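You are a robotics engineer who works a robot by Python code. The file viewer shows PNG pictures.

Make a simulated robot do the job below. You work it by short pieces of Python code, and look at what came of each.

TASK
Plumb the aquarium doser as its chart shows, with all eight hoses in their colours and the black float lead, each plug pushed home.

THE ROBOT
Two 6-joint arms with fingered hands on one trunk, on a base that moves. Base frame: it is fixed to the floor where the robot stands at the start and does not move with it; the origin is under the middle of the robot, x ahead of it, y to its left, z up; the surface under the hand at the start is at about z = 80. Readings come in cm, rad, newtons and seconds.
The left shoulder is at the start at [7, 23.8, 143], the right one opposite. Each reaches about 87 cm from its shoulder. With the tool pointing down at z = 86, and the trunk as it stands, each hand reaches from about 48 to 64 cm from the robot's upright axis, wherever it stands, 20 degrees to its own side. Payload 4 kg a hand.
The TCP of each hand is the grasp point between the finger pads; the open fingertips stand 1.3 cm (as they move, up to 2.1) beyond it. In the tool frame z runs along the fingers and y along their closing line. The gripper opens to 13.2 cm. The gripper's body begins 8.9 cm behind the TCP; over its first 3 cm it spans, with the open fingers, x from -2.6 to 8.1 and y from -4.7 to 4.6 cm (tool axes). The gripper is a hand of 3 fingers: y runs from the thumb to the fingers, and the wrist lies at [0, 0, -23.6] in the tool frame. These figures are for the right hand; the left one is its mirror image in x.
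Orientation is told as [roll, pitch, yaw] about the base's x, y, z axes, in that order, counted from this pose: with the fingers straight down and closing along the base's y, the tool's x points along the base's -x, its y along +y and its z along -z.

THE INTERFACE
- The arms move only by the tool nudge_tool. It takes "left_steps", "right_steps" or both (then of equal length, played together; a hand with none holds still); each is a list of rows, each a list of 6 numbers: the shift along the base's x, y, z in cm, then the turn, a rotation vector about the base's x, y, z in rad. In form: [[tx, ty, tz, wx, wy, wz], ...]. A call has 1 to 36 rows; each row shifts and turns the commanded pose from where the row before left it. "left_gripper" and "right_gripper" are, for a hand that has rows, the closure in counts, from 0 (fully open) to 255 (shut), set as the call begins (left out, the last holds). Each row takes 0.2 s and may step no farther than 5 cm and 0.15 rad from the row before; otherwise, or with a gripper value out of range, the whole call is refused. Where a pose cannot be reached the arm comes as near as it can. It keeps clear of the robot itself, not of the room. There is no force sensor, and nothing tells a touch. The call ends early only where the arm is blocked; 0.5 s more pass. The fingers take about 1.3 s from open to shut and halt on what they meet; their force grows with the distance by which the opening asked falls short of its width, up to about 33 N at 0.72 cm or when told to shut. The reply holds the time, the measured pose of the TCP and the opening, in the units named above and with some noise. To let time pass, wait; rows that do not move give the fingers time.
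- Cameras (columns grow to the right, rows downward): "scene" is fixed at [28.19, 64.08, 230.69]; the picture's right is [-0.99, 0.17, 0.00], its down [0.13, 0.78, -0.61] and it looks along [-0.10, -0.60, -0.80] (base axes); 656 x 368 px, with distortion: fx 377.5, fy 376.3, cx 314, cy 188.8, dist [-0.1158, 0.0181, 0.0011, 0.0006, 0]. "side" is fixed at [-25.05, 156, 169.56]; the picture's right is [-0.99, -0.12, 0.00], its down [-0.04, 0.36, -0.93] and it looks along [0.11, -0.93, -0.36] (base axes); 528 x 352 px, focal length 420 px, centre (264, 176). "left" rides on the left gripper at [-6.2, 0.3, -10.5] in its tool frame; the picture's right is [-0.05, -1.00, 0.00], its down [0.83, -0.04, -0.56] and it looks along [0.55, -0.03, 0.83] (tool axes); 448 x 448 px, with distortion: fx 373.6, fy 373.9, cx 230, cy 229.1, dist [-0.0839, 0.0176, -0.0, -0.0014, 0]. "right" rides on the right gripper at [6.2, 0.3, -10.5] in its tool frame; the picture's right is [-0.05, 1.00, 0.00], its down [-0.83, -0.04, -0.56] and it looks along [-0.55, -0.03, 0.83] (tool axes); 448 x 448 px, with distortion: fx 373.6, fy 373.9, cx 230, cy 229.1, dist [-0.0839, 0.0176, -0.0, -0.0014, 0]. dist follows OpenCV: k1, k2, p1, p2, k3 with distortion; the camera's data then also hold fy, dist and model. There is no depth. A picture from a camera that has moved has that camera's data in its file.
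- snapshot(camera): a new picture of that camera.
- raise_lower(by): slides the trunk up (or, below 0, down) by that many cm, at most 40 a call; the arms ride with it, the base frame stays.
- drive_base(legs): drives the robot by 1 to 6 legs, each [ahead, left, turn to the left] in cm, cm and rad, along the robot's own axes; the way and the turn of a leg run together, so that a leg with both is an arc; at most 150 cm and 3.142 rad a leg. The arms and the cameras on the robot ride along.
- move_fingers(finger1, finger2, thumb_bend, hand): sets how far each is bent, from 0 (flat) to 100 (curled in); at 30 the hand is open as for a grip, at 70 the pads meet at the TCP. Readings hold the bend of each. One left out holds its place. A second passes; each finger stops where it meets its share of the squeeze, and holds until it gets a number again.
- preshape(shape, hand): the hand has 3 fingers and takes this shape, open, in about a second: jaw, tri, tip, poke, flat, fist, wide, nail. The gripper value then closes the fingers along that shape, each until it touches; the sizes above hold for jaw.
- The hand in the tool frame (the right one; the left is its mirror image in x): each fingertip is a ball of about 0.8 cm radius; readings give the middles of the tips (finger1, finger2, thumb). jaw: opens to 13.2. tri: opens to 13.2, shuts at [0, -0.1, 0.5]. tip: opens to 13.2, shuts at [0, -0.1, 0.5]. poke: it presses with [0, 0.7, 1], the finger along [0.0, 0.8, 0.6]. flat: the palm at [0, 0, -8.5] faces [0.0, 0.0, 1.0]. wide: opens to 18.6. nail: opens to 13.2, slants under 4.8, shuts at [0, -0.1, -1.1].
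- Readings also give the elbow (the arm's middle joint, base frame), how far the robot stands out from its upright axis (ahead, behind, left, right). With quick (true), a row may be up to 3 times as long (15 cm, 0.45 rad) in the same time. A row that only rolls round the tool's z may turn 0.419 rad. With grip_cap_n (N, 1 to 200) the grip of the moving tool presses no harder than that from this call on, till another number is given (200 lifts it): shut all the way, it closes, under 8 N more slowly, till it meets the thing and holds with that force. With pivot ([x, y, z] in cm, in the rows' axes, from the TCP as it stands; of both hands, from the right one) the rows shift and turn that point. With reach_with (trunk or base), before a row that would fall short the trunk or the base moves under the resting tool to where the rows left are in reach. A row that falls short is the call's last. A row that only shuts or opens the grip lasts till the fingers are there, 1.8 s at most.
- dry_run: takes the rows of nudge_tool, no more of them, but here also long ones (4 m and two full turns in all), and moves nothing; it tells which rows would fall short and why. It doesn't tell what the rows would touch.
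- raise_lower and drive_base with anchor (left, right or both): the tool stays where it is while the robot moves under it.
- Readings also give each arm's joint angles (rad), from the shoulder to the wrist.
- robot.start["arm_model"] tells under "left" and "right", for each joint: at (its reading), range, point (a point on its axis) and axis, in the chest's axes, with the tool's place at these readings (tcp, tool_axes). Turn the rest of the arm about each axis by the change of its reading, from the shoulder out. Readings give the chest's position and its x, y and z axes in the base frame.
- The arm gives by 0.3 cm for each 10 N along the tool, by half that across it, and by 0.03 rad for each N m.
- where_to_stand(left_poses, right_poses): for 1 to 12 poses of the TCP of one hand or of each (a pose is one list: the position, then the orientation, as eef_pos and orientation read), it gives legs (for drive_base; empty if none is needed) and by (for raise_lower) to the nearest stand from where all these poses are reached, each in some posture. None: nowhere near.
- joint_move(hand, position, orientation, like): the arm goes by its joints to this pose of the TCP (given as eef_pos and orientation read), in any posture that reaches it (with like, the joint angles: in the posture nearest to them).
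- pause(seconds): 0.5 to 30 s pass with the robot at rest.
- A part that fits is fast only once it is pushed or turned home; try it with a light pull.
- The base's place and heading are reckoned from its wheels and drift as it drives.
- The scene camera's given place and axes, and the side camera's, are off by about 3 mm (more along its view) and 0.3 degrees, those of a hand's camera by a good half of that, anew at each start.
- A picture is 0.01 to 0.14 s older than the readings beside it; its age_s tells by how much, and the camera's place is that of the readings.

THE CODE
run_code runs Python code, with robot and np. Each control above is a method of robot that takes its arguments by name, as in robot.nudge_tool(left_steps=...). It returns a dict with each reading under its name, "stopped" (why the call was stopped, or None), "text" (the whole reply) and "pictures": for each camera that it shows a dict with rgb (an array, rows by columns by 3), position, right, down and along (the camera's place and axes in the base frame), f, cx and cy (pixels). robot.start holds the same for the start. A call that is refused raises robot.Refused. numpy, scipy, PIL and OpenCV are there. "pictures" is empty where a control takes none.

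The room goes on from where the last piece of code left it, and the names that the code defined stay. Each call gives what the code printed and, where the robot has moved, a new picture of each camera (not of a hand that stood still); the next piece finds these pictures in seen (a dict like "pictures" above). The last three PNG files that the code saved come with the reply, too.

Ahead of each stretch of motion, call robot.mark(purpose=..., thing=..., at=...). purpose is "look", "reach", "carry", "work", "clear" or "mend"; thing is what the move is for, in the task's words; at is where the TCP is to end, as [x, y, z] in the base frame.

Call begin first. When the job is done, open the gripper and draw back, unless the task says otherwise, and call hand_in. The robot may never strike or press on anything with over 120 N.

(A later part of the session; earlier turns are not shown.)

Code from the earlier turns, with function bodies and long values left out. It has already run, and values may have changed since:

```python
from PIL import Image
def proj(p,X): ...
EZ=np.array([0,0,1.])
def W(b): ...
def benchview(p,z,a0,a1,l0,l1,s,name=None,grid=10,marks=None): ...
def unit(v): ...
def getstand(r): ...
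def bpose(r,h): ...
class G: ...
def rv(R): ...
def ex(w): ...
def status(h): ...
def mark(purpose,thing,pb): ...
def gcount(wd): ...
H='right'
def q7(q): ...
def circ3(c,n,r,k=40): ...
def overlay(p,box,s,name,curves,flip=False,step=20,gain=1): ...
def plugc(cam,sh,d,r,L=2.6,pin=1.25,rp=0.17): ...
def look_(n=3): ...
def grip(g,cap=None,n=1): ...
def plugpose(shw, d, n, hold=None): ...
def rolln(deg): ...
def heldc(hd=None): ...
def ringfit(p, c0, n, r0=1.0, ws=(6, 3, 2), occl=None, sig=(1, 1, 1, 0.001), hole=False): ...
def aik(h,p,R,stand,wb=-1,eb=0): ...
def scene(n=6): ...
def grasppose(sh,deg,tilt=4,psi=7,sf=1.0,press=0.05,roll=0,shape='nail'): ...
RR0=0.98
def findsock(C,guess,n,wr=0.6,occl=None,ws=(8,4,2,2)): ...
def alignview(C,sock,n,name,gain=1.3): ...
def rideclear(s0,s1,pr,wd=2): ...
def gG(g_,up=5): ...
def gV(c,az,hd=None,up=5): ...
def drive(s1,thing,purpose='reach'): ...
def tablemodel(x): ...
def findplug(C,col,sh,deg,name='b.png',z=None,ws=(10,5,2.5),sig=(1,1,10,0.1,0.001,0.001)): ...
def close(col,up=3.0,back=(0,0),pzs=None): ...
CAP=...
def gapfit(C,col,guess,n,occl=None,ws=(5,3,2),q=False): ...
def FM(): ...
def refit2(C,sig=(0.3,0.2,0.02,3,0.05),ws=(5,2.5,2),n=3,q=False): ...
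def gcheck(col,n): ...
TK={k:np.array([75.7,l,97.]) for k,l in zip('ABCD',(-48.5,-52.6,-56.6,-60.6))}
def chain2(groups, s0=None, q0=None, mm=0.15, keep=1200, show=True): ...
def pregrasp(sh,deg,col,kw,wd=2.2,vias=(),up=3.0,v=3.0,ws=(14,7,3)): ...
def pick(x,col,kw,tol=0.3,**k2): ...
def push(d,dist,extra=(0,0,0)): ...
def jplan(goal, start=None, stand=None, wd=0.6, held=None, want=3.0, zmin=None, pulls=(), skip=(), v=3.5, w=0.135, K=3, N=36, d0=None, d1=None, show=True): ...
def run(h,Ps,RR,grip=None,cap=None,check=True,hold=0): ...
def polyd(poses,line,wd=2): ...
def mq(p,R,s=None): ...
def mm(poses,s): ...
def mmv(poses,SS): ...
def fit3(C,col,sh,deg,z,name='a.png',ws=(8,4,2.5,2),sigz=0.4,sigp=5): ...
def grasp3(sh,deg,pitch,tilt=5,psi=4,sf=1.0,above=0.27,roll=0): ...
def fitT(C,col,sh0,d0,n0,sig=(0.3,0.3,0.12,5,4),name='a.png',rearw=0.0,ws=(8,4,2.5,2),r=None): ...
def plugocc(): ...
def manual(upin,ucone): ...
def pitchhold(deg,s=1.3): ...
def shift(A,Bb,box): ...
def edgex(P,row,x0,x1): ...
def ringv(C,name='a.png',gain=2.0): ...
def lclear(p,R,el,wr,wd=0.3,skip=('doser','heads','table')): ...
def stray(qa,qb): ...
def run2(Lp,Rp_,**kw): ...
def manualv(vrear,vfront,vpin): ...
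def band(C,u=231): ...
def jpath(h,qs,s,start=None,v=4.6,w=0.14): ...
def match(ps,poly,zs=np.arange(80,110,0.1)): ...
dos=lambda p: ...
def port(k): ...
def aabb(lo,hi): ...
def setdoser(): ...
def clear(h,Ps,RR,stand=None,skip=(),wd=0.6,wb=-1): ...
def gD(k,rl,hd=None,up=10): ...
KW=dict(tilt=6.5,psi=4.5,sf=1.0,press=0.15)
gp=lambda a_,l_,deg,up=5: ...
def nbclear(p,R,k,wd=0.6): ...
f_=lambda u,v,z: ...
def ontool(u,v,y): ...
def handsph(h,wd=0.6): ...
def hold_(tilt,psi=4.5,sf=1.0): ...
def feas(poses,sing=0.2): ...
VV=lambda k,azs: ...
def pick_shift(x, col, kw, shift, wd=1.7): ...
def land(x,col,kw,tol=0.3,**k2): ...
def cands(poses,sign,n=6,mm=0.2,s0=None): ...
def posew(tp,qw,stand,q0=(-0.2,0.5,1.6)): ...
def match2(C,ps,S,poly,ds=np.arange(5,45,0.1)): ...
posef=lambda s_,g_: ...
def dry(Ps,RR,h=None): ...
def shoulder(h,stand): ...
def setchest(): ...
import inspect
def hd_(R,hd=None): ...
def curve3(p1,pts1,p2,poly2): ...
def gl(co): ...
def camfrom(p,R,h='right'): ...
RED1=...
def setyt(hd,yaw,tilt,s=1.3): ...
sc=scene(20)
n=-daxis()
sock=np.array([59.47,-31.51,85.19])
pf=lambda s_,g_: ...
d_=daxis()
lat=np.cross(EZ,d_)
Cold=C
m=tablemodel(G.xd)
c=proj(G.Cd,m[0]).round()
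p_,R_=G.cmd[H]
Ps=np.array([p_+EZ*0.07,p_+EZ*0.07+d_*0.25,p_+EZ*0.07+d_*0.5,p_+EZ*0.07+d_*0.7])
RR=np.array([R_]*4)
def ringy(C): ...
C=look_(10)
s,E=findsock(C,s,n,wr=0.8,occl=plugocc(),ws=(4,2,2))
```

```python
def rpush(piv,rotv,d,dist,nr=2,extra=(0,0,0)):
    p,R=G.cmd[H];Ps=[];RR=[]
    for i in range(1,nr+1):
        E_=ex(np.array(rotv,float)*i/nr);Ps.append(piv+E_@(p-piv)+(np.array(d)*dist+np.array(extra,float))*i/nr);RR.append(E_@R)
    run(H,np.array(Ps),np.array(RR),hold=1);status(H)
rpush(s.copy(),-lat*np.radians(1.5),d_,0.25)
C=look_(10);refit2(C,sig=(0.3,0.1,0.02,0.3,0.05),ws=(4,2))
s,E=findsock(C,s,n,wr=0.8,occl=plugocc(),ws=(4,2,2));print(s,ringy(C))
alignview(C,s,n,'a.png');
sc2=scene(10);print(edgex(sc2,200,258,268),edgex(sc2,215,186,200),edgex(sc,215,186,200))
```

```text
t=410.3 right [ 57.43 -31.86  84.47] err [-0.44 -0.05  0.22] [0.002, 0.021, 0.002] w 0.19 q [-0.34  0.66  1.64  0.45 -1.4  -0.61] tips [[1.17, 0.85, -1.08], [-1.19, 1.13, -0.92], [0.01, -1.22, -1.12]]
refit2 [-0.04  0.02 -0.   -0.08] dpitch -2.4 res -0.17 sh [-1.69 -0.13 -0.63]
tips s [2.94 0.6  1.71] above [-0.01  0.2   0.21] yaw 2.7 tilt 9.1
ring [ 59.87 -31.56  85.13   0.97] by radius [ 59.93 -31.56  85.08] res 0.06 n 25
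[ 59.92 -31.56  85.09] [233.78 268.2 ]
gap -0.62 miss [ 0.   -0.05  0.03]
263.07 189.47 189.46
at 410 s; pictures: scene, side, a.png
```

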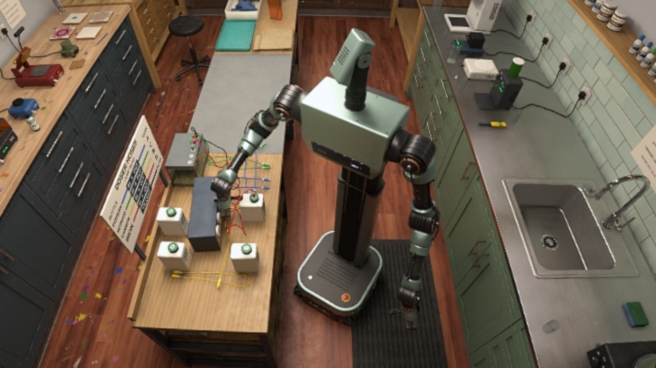

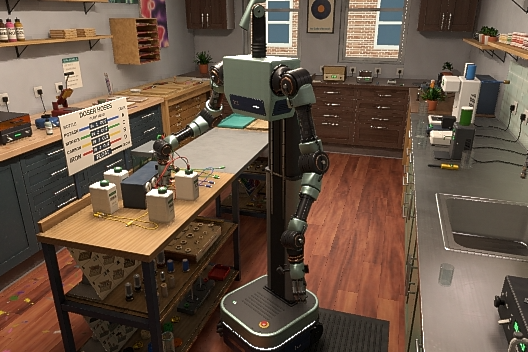

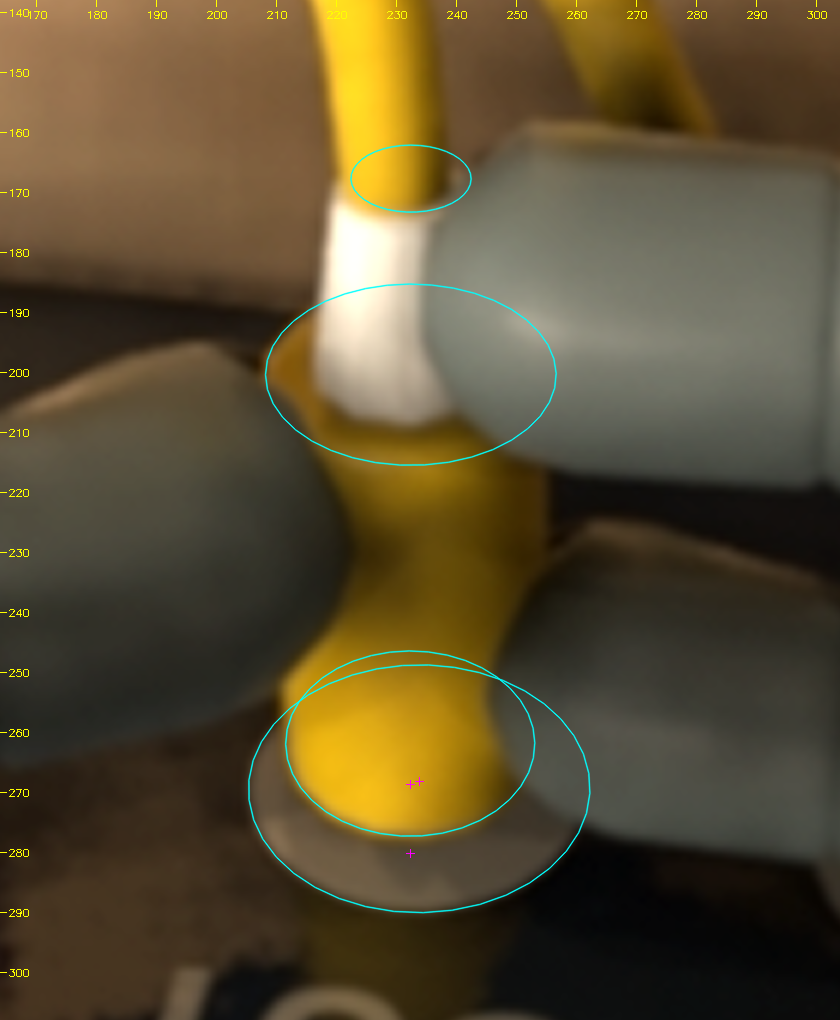

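```python
sockt=np.array([59.45,-31.58,85.19])
pm,Rm=bpose(G.r,H);print('now',clear(H,[pm],[Rm],skip=('pI',)),nbclear(pm,Rm,'in4'))
def mkhold(tilt,yaw,sf,above=0.27,col='yellow',r=0.7):
    y,t=np.radians([yaw,tilt]);d=np.array([-np.sqrt(1-np.sin(y)**2-np.sin(t)**2),-np.sin(y),np.sin(t)]);n=unit(np.array([0,0,-1.])-d*(-d[2]));e=np.cross(n,d)
    f=np.array([-1.17,1.12,-1.07]);m=np.array([-0.6,-0.05,-1.13]);c=m-n*above;sh=c+d*(sf+(f-c)@d)
    return dict(sh=sh,d=d,n=n,r=r,pin=1.0,col=col,L=2.64)
print(mkhold(4.8,2,0.79,0.3)['sh'],mkhold(4.9,6,0.98,0.3)['sh'])
for tl,yw,sf,ab,rl in [(3.5,4.5,1.1,0.27,12),(2,4.5,1.1,0.27,12),(2,4.5,1.1,0.4,12),(3,4.5,1.1,0.4,11),(3,4.5,1.1,0.45,10),(1,5,1.15,0.35,12)]:
    hd=mkhold(tl,yw,sf,ab);o=[plugpose(sockt-d_*g_,d_,rolln(rl),hd) for g_ in(0.4,0)]
    print(tl,yw,sf,ab,rl,{k:v for k,v in clear(H,[x[0] for x in o],[x[1] for x in o],skip=('pI',)).items() if k!='cFR'},nbclear(*o[1],'in4'),nbclear(*o[0],'in4',1.5))
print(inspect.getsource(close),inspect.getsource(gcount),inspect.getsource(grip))
```

```text
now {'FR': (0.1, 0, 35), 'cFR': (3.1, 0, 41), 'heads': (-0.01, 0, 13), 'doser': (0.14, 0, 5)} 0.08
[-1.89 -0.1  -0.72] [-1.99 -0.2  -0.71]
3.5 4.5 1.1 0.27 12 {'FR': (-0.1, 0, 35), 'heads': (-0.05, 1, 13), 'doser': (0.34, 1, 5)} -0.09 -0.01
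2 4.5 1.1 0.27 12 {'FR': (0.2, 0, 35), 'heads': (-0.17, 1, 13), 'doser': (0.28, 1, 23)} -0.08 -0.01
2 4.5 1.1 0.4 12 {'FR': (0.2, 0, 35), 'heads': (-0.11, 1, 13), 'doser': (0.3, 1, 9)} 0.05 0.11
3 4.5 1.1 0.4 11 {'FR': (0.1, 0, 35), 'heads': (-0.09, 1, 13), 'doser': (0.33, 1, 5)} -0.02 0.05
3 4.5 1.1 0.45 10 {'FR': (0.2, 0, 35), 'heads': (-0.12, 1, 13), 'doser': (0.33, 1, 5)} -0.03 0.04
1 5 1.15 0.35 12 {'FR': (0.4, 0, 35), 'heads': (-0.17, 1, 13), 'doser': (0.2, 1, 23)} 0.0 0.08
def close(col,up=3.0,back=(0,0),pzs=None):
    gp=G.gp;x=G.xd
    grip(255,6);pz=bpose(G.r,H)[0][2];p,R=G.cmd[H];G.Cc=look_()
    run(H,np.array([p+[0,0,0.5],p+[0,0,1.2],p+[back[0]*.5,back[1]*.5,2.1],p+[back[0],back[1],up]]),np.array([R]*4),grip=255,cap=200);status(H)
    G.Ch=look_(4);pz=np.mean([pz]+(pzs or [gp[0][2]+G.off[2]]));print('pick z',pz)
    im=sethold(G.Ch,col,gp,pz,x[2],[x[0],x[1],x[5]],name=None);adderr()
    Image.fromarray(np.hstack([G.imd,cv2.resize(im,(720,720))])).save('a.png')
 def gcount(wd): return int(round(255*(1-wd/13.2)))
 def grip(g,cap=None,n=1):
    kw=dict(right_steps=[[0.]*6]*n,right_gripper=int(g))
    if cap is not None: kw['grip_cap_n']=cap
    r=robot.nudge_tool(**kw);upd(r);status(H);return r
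at 410 s; pictures: none, as the robot has not moved
```

```python
hd=mkhold(1.0,5.5,1.2,0.33);gN=plugpose(sockt-d_*0.38,d_,rolln(12),hd)
p_,R_=G.cmd[H];p1=p_-d_*0.42;R1=ex(lat*0.02)@R_
print(gN[0]-p1,np.degrees(rv(gN[1]@R1.T)))
mark('mend','yellow hose plug in OUT 3',gN[0])
Ps=np.array([p1+EZ*0.08,p1+EZ*0.08,(p1+gN[0])/2+EZ*0.06,gN[0]]);RR=np.array([R1,R1,ex(rv(gN[1]@R1.T)/2)@R1,gN[1]])
run(H,Ps,RR,grip=gcount(1.5));status(H)
C=look_(10)
x,y=gapfit(C,'yellow',sockt,n,occl=FM(),q=True,ws=(8,4,2));x,y=gapfit(C,'yellow',x[:3],n,occl=FM())
yy=fit3(C,'yellow',x[:3]+n*y[0],np.degrees(G.fy),85.19,name='b.png',sigz=0.05)
overlay(C,np.array([110,110,350,330]),4,'a.png',heldc(hd)+[proj(C,circ3(W(x[:3]),W(n),x[3]))],gain=1.5,step=20)
```

```text
[-0.67 -0.07  0.08] [-0.92  4.74  2.15]
t=411.7 right [ 56.84 -31.77  84.42] err [0.07 0.14 0.09] [-0.001, -0.002, 0.002] w 1.56 q [-0.3   0.66  1.61  0.5  -1.45 -0.7 ] tips [[1.22, 1.61, -1.1], [-1.28, 1.48, -1.12], [0.0, -1.71, -1.23]]
ring [ 59.45 -31.66  85.32   0.97] gap 0.351 lat 0.052 r 0.708 yaw -0.4 rms 0.34
code27:14: RuntimeWarning: invalid value encountered in arccos
  o=cam['position'];v=o-sh;vp=v-d*(v@d);D=np.linalg.norm(vp);e1=vp/D;e2=np.cross(d,e1);a=np.arccos(r/D)
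fit3 [ 59.06 -31.74  85.33   3.28  -6.31   0.69] rms 0.32 38
at 412 s; pictures: scene, right, side, b.png, a.png
```

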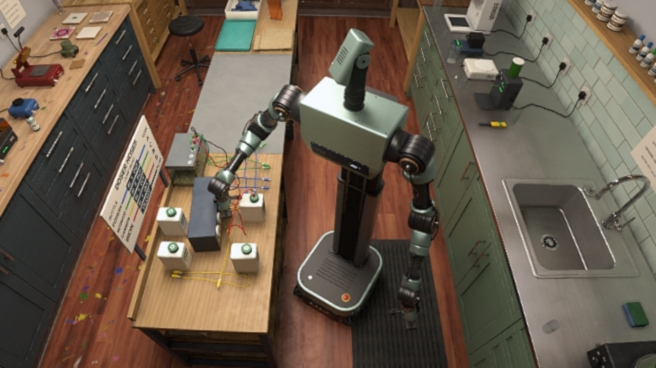

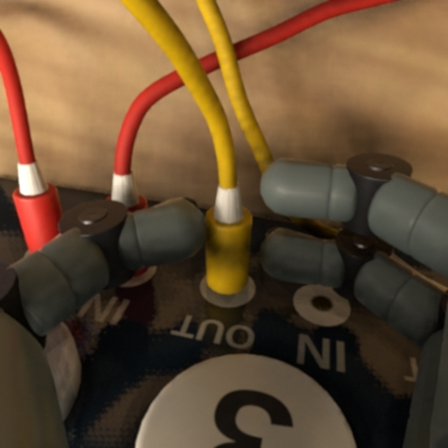

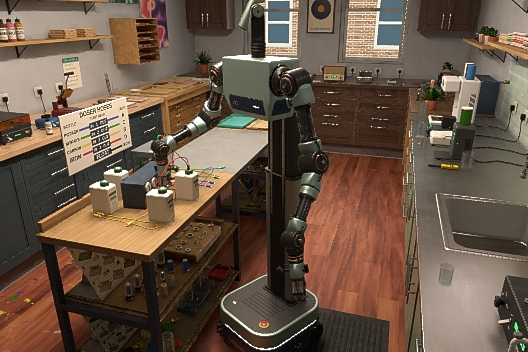

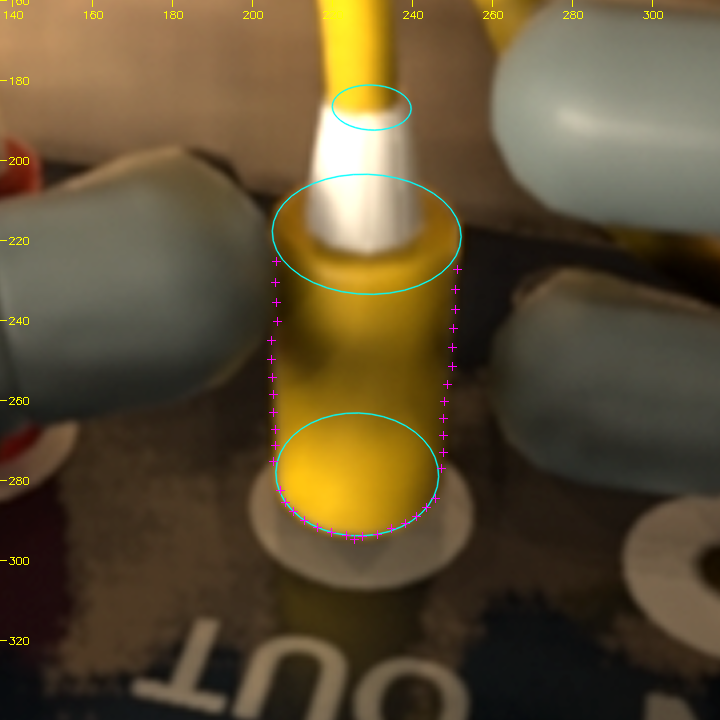

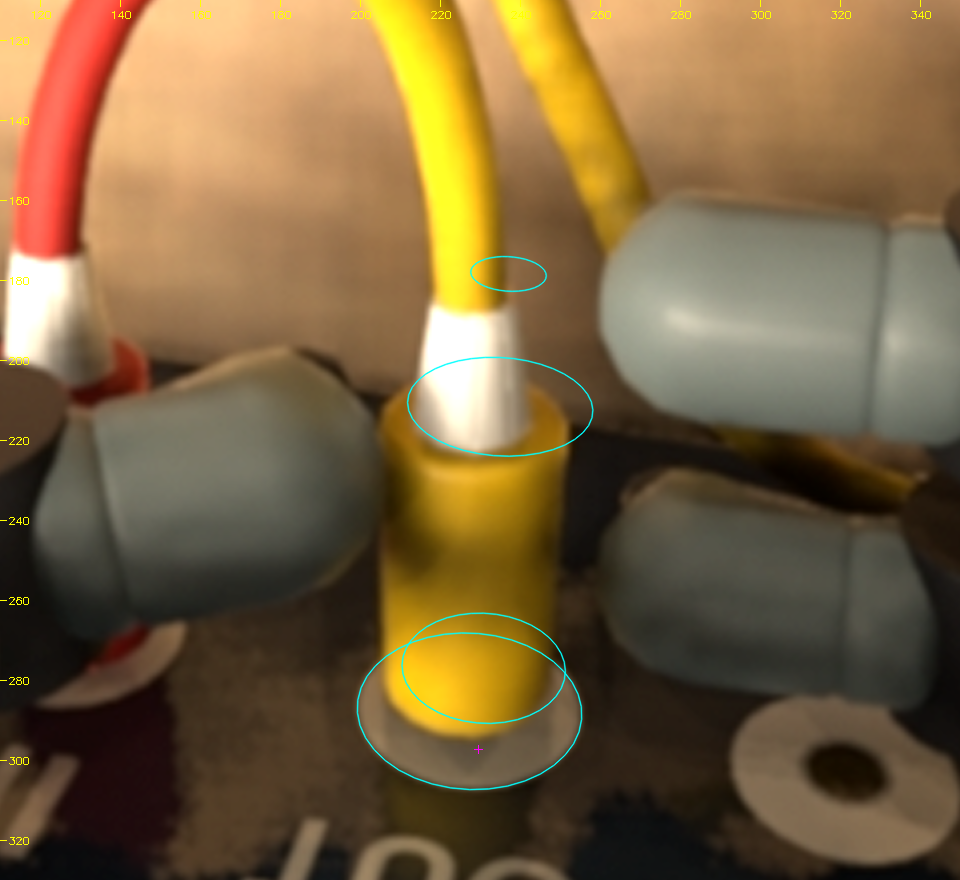

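```python
p_,R_=G.cmd[H];p1=p_-R_[:,1]*0.17+d_*0.1
mark('work','yellow hose plug into OUT 3',p1+d_*0.4)
run(H,np.array([p1,p1]),np.array([R_,R_]));grip(255,200)
G.hold=dict(hd,sh=hd['sh']+hd['d']*0.03);C=look_(6);refit2(C,sig=(0.3,0.15,0.02,1.0,0.05),ws=(5,3,2))
push(d_,0.35+0.42)
C,x,y=gcheck('yellow',n)
sc2=scene(10);print(edgex(sc2,200,258,268),edgex(sc2,215,186,200))
```

```text
t=413.0 right [ 56.9  -32.01  84.36] err [-0.01  0.05 -0.01] [0.001, -0.002, 0.002] w 0.78 q [-0.31  0.67  1.61  0.5  -1.45 -0.69] tips [[1.21, 0.93, -1.08], [-1.25, 1.28, -1.11], [-0.07, -1.45, -1.22]]
refit2 [0.05 0.   0.   3.21] dpitch -1.0 res 0.00 sh [-2.32 -0.21 -0.74]
tips s [3.59 1.14 2.22] above [0.21 0.33 0.4 ] yaw 2.3 tilt 2.0
t=414.1 right [ 57.27 -32.11  84.49] err [-0.4  -0.09  0.12] [0.001, 0.0, -0.0] w 0.32 q [-0.3   0.67  1.59  0.52 -1.45 -0.71] tips [[1.2, 0.89, -1.02], [-1.21, 1.24, -1.09], [0.01, -1.24, -1.22]]
refit2 [-0.07  0.16  0.    1.21] dpitch 0.6 res -0.03 sh [-2.27 -0.05 -0.76]
tips s [3.49 1.09 2.27] above [0.17 0.3  0.4 ] yaw 1.1 tilt 1.5
ring [ 60.05 -31.47  85.28   0.97] gap 0.173 lat 0.074 r 0.711 yaw -4.0 rms 0.29
263.16 189.46
at 414 s; pictures: scene, right, side, a.png
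```

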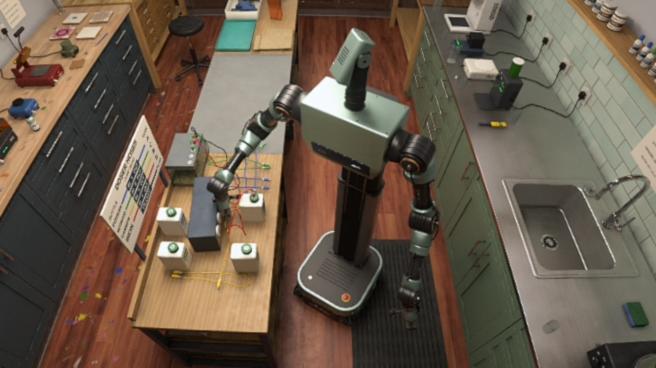

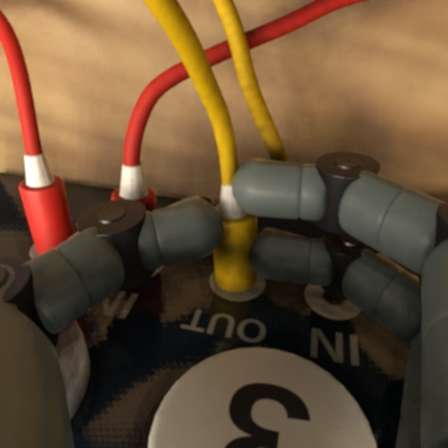

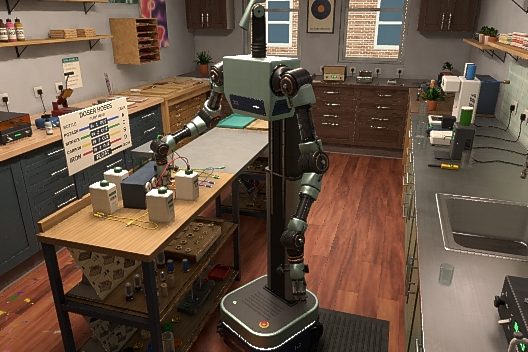

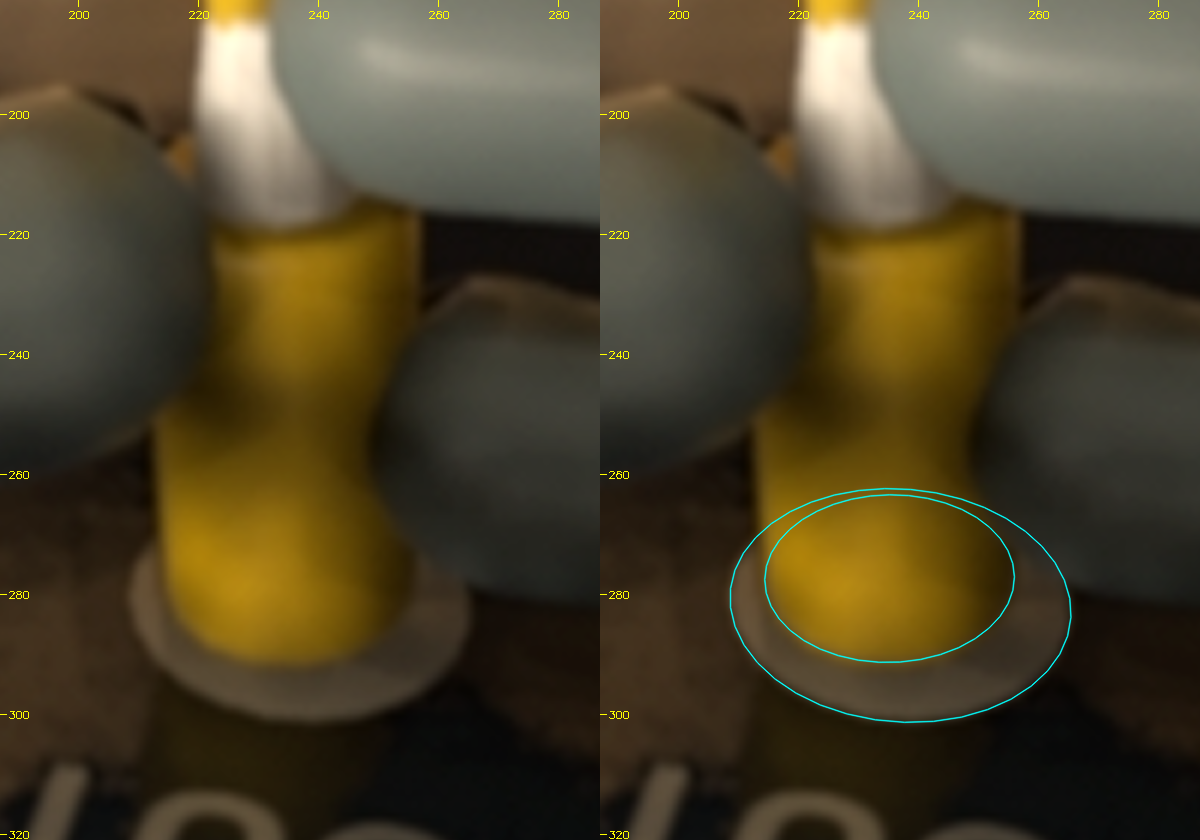

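```python
rpush(x[:3].copy(),-EZ*np.radians(2.5),d_,0.12,extra=lat*0.08-EZ*0.03)
C,x,y=gcheck('yellow',n)
sc2=scene(10);print(edgex(sc2,200,258,268),edgex(sc2,215,186,200))
```

```text
t=414.7 right [ 57.3  -31.94  84.36] err [-0.46 -0.12  0.02] [-0.0, -0.002, -0.002] w 0.29 q [-0.28  0.67  1.57  0.52 -1.45 -0.67] tips [[1.2, 0.89, -1.02], [-1.21, 1.24, -1.09], [0.01, -1.24, -1.22]]
refit2 [-0.   -0.03  0.   -0.82] dpitch 0.7 res -0.00 sh [-2.27 -0.08 -0.78]
tips s [3.5  1.11 2.25] above [0.19 0.3  0.41] yaw 1.9 tilt 0.8
ring [ 60.16 -31.43  85.15   0.99] gap 0.064 lat 0.057 r 0.701 yaw -0.9 rms 0.32
263.14 189.45
at 415 s; pictures: scene, side, a.png
```

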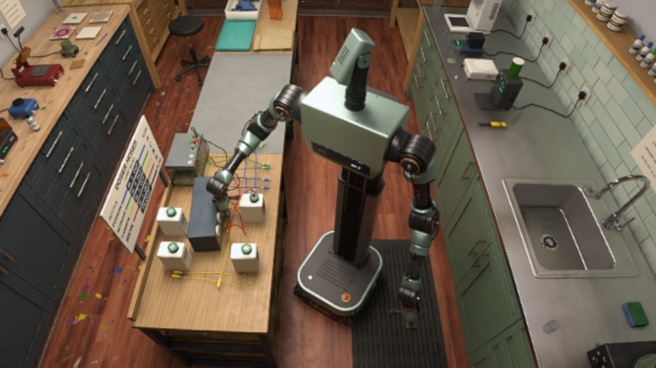

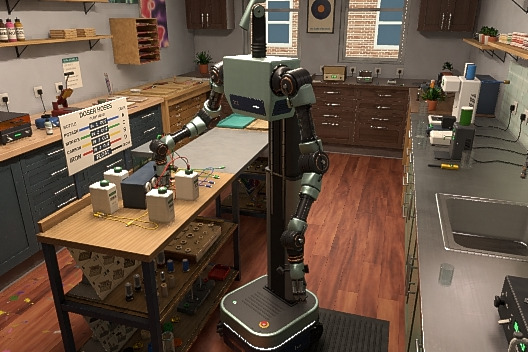

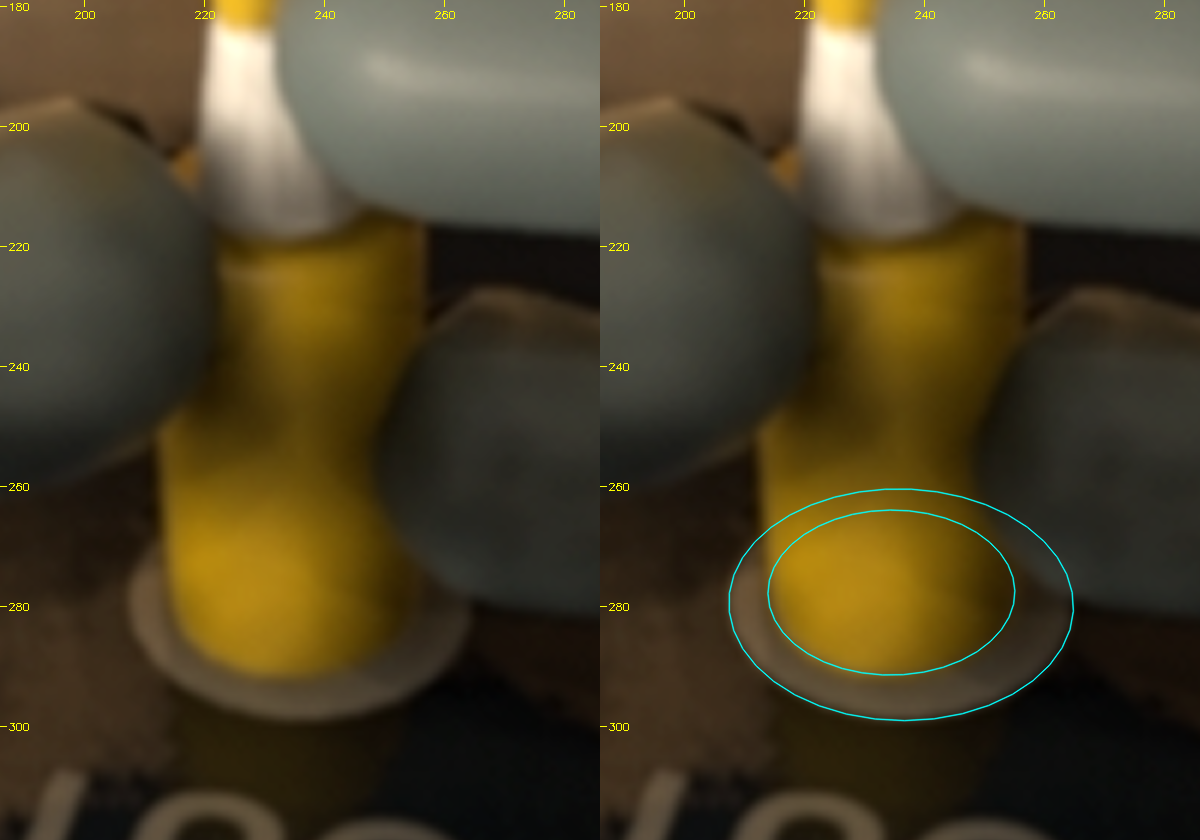

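```python
push(d_,0.12,extra=lat*0.06)
C,x,y=gcheck('yellow',n)
sc2=scene(10);print(edgex(sc2,200,258,268),edgex(sc2,215,186,200))
```

```text
t=415.3 right [ 57.31 -31.91  84.34] err [-0.58 -0.15  0.  ] [-0.001, 0.002, -0.004] w 0.27 q [-0.28  0.66  1.57  0.52 -1.46 -0.67] tips [[1.2, 0.89, -1.02], [-1.21, 1.24, -1.09], [0.01, -1.24, -1.22]]
refit2 [ 0.   -0.03  0.   -0.47] dpitch 0.4 res 0.02 sh [-2.28 -0.11 -0.79]
tips s [3.52 1.12 2.24] above [0.21 0.29 0.42] yaw 2.4 tilt 0.4
ring [ 60.29 -31.4   85.16   0.99] gap 0.060 lat 0.050 r 0.698 yaw -0.5 rms 0.34
263.16 189.44
at 415 s; pictures: scene, side, a.png
```

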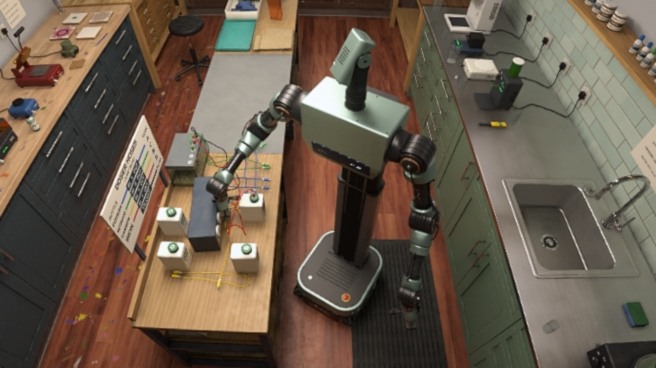

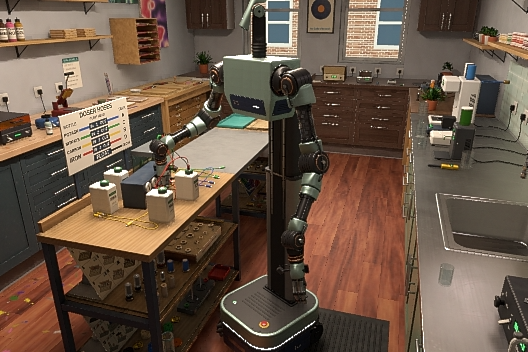

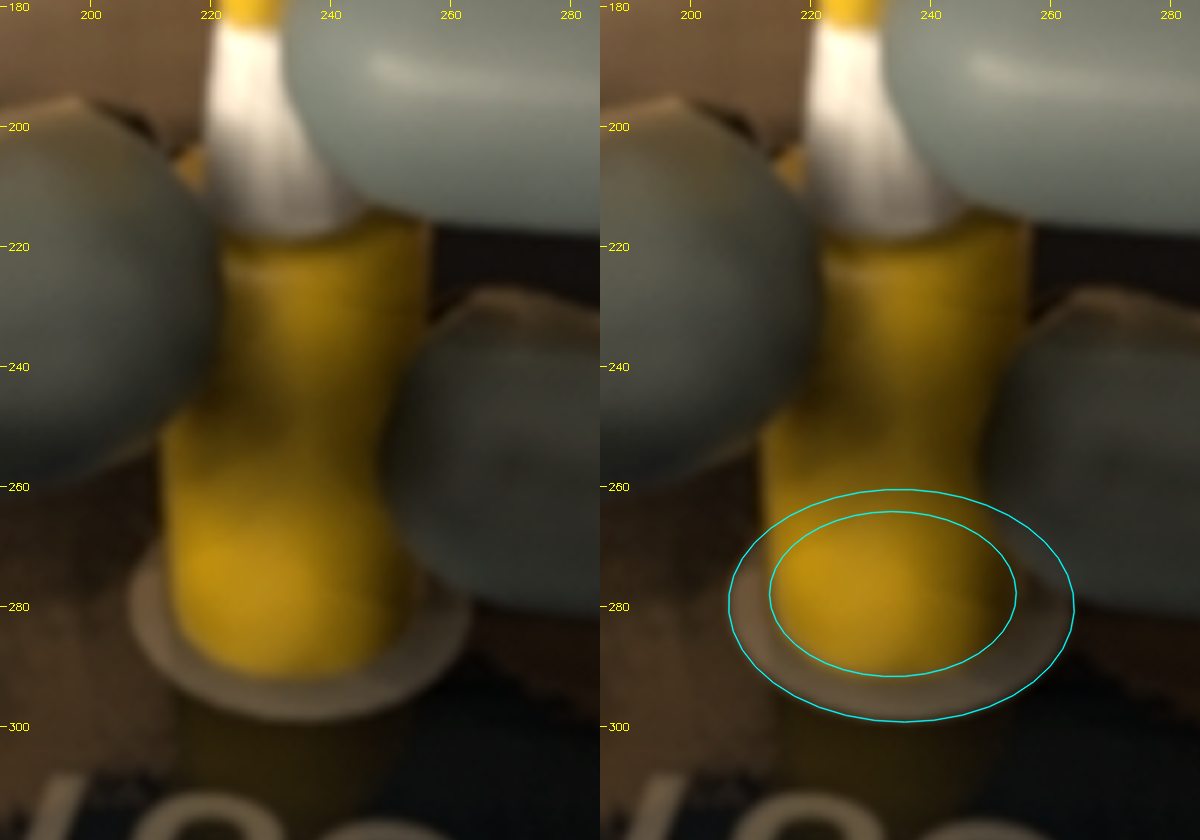

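```python
p_,R_=G.cmd[H];pH=p_-d_*0.8-lat*0.12
run(H,np.array([p_-d_*0.55-lat*0.1,p_-d_*1.03-lat*0.12]),np.array([R_,R_]));status(H)
C,x,y=gcheck('yellow',n)
if y[0]<0.12:
    p_,R_=G.cmd[H];up=-R_[:,2];mark('clear','yellow hose plug in OUT 3',p_+up*8)
    Ps=np.array([p_+d_*0.1,p_+d_*0.05+up*0.3,p_-d_*0.5+up*1.5,p_-d_*0.9+up*3.2]);RR=np.array([R_]*4)
    print(clear(H,Ps,RR,wd=1.6,skip=('pI',)))
    run(H,Ps,RR,grip=gcount(1.6));status(H);C=look_(6)
    x,y=gapfit(C,'yellow',sockt,n,occl=FM(),q=True,ws=(8,4,2));x,y=gapfit(C,'yellow',x[:3],n,occl=FM())
    overlay(C,np.array([40,100,400,340]),2.5,'b.png',[],gain=1.4,step=40)
    sc=scene(10);benchview(sc,80.5,30,85,-60,25,11,'c.png')
```

```text
t=416.0 right [ 57.23 -31.87  84.33] err [ 0.37  0.07 -0.01] [-0.001, -0.009, 0.001] w 0.28 q [-0.3   0.66  1.59  0.5  -1.45 -0.66] tips [[1.2, 0.89, -1.02], [-1.21, 1.24, -1.09], [0.01, -1.24, -1.22]]
refit2 [ 0.03 -0.01  0.    0.15] dpitch 0.2 res 0.00 sh [-2.31 -0.12 -0.79]
tips s [3.54 1.15 2.27] above [0.21 0.29 0.42] yaw 2.2 tilt 0.2
ring [ 59.3  -31.6   85.21   0.99] gap 0.092 lat 0.047 r 0.697 yaw -0.3 rms 0.31
{'FR': (0.6, 0, 35), 'cFR': (3.1, 2, 41), 'heads': (-0.2, 0, 13), 'doser': (0.25, 0, 23)}
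t=417.2 right [ 55.95 -31.27  87.47] err [0.06 0.07 0.  ] [0.0, -0.005, 0.0] w 1.63 q [-0.34  0.72  1.73  0.56 -1.52 -0.58] tips [[1.22, 1.57, -1.1], [-1.21, 1.6, -1.04], [-0.09, -1.79, -1.12]]
ring [ 59.45 -31.65  85.4    0.98] gap 0.116 lat 0.039 r 0.720 yaw -1.3 rms 0.23
at 417 s; pictures: scene, right, side, a.png, b.png, c.png
```

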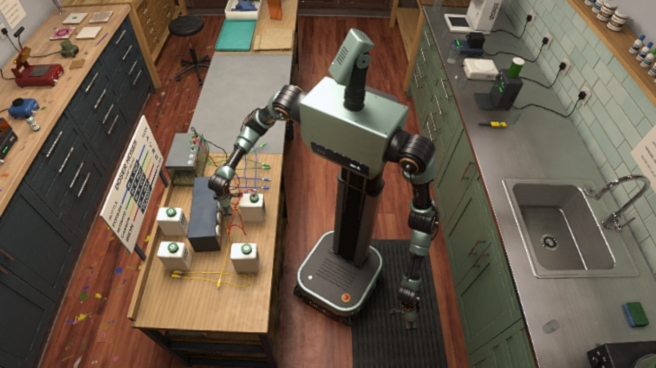

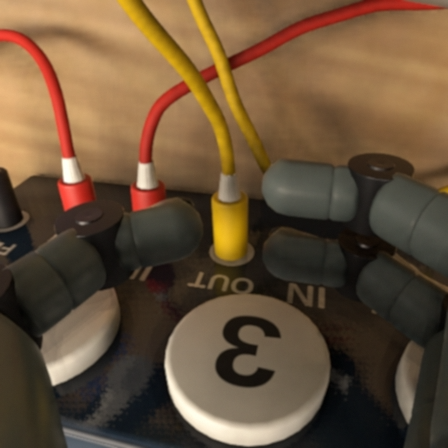

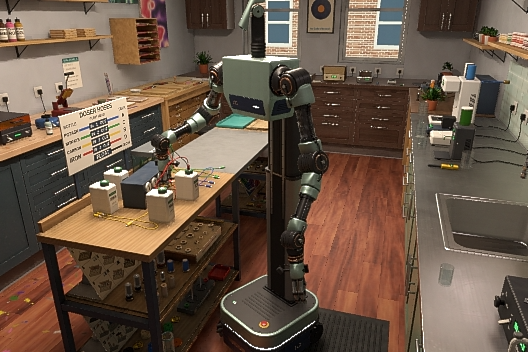

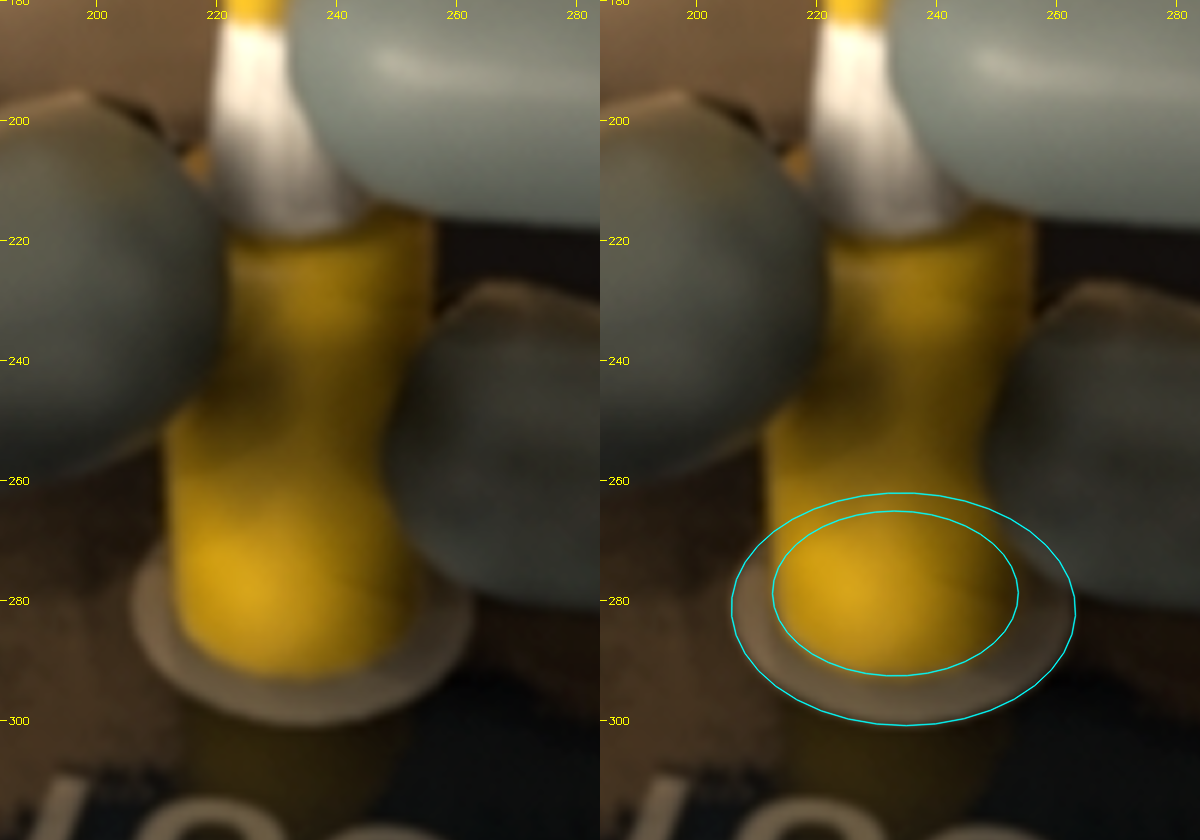

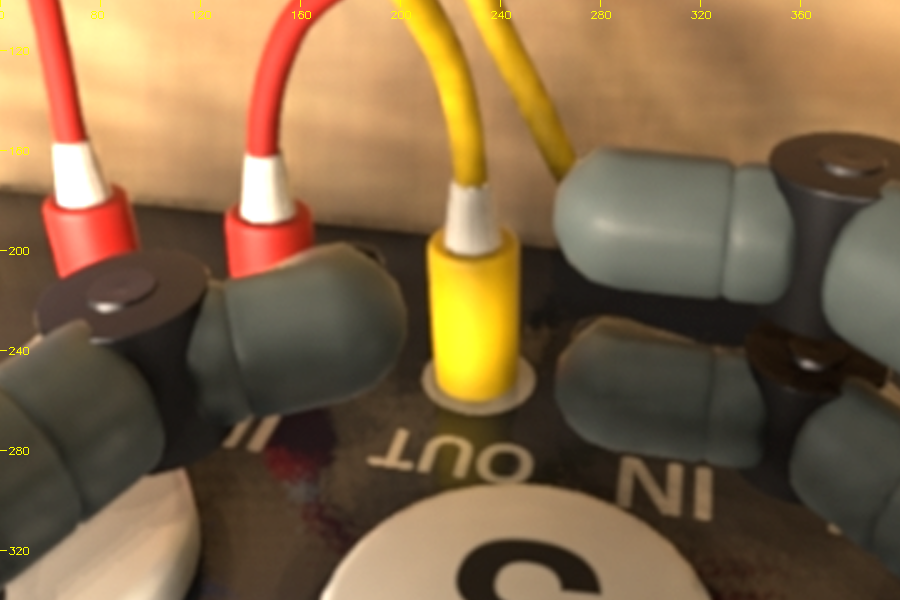

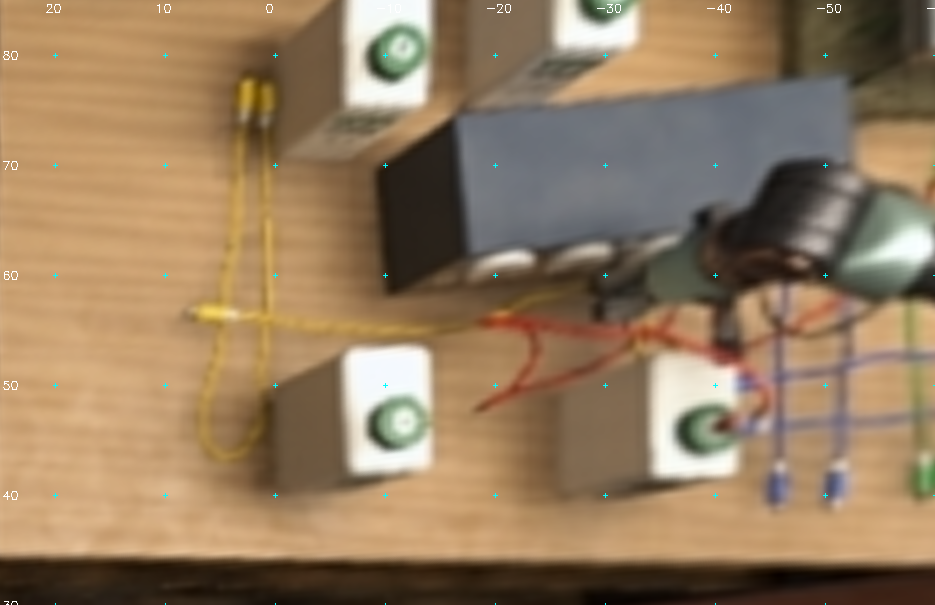

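```python
sc=scene(16);benchview(sc,80.7,48,66,-6,14,40,'a.png',grid=2)
s_=getstand(G.r);dr=G.dr
g=grasppose([56.6+dr[0],7.3+dr[1],80.7],90,**KW);print(aik(H,*g,s_,-1)[:2],clear(H,[g[0]],[g[1]],wd=2.2,skip=('table',)))
for az in (130,140,150,160,170):
    a=gV(TK['B']+dr,az);print(az,[np.round(aik(H,*x,s_,-1)[1],2) for x in a],np.round(aik(H,*a[0],s_,-1)[0],2),clear(H,[a[0][0]],[a[0][1]],skip=('tank',)))
o=chain2([[('y2',gG(g))],[('B%d'%az,gV(TK['B']+dr,az)) for az in (150,160)]])
```

```text
(array([ 0.67,  0.09,  0.42,  0.16, -1.01, -2.37]), np.float64(-0.22496492087004072)) {'FL': (2.3, 0, 8)}
130 [np.float64(0.31), np.float64(0.31)] [-0.33  0.75  1.26 -0.6  -1.56 -2.69] {'rD': (0.9, 0, 5), 'pC': (1.0, 0, 4), 'pD': (2.2, 0, 4), 'heads': (3.31, 0, 29), 'doser': (1.85, 0, 47)}
140 [np.float64(0.38), np.float64(0.4)] [-0.48  0.79  1.36 -0.63 -1.47 -2.63] {'pC': (0.5, 0, 5), 'rD': (0.7, 0, 5), 'pD': (1.7, 0, 5), 'heads': (3.61, 0, 29), 'doser': (2.03, 0, 48)}
150 [np.float64(0.47), np.float64(0.33)] [-0.62  0.83  1.42 -0.7  -1.36 -2.54] {'pC': (0.0, 0, 5), 'rD': (0.7, 0, 5), 'pD': (1.0, 0, 8), 'doser': (2.74, 0, 48)}
160 [np.float64(0.41), np.float64(0.17)] [-0.75  0.87  1.45 -0.8  -1.25 -2.42] {'pC': (-0.7, 0, 7), 'pD': (-0.1, 0, 9), 'rD': (0.7, 0, 7)}
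170 [np.float64(0.3), np.float64(0.02)] [-0.85  0.91  1.43 -0.94 -1.15 -2.27] {'pD': (-0.9, 0, 9), 'pC': (-0.9, 0, 6), 'rD': (0.8, 0, 9)}
('y2', [0.0, -19.0, 144.0, 0.9], 0.26, [0.38, 0.12, 0.9, 0.19, -1.21, -2.42])
('B150', [-2.0, -19.0, 144.0, 0.9], 0.27, [-0.61, 0.89, 1.27, -0.73, -1.17, -2.44])
cost 63.72085952758789
at 417 s; pictures: a.png
```

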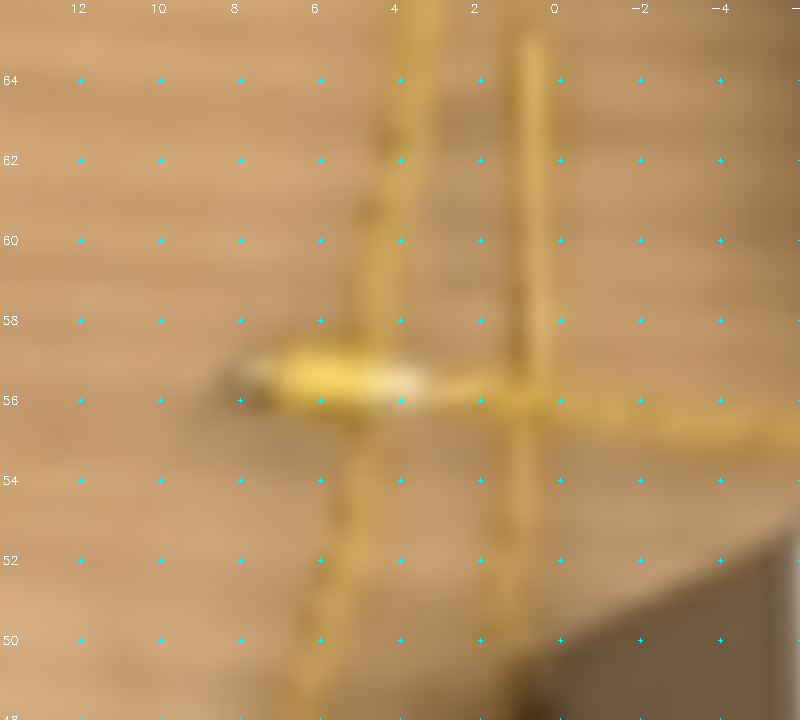

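```python
s0=getstand(G.r);s1=np.array([-0.5,-19,s0[2],0.9])
pr_,q=posew(np.array((61,-27,101.5)),(0.45,-1.55,-1.0),s0);print(np.round(q,2),hd_(pr_[1]))
Ps,RR=jplan(pr_,skip=('pI',),want=2.0,wd=2.2,d0=[-0.1,0.15,1],K=4)
print(polyd(list(zip(Ps,RR)),RED1+G.dr,2.2),rideclear(s0,s1,pr_))
```

```text
[-0.46  1.07  2.17  0.45 -1.55 -1.  ] ('head 56 pitch 9 toolz', array([ 0.43, -0.11, -0.9 ]))
rows 9 minmargin 0.29@2 maxstep 0.13 endq [-0.46  1.07  2.17  0.45 -1.55 -1.  ] elbowz 120 {'FR': (2.1, 1, 6), 'cFR': (3.5, 0, 35), 'heads': (1.26, 0, 1), 'doser': (2.21, 0, 1)} rot 53 of 52 
   [[55, -31, 89], [55, -31, 92], [55, -30, 95], [58, -29, 96], [59, -29, 98], [59, -28, 99], [60, -28, 100], [61, -27, 101], [61, -27, 102]]
[3.  0.5 1.1 3.7 5.2 4.9 5.2 5.5 5.7] ({}, 'base front 28.2', 'left hand', array([-20.72,  29.82,  66.73]))
at 417 s; pictures: none, as the robot has not moved
```

```python
mark('reach','yellow hose, second plug',[56.6,6,81])
if dry(Ps,RR):
    run(H,Ps,RR,grip=gcount(2.2));status(H)
    drive(s1,'yellow hose, second plug',None);print(setchest())
    C=look_(4);sc=scene(8)
    overlay(C,np.array([0,0,448,448]),2,'a.png',[proj(C,W(CAP[k]+G.dr)) for k in('NITRATE','CARBON')],step=40)
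    benchview(sc,80.5,30,85,-60,25,11,'b.png')
```

```text
t=420.2 right [ 61.11 -26.85 101.44] err [ 0.11  0.15 -0.06] [0.002, -0.0, -0.002] w 2.07 q [-0.44  1.04  2.16  0.44 -1.56 -1.02] tips [[1.17, 1.93, -1.15], [-1.18, 1.97, -1.14], [-0.02, -2.07, -1.29]]
stand [ -0.21 -19.08 144.07   0.9 ] t 421.9 hand [ 60.82 -22.84 101.32]
[  0.86  -1.56 144.14]
at 422 s; pictures: scene, right, left, side, a.png, b.png
```

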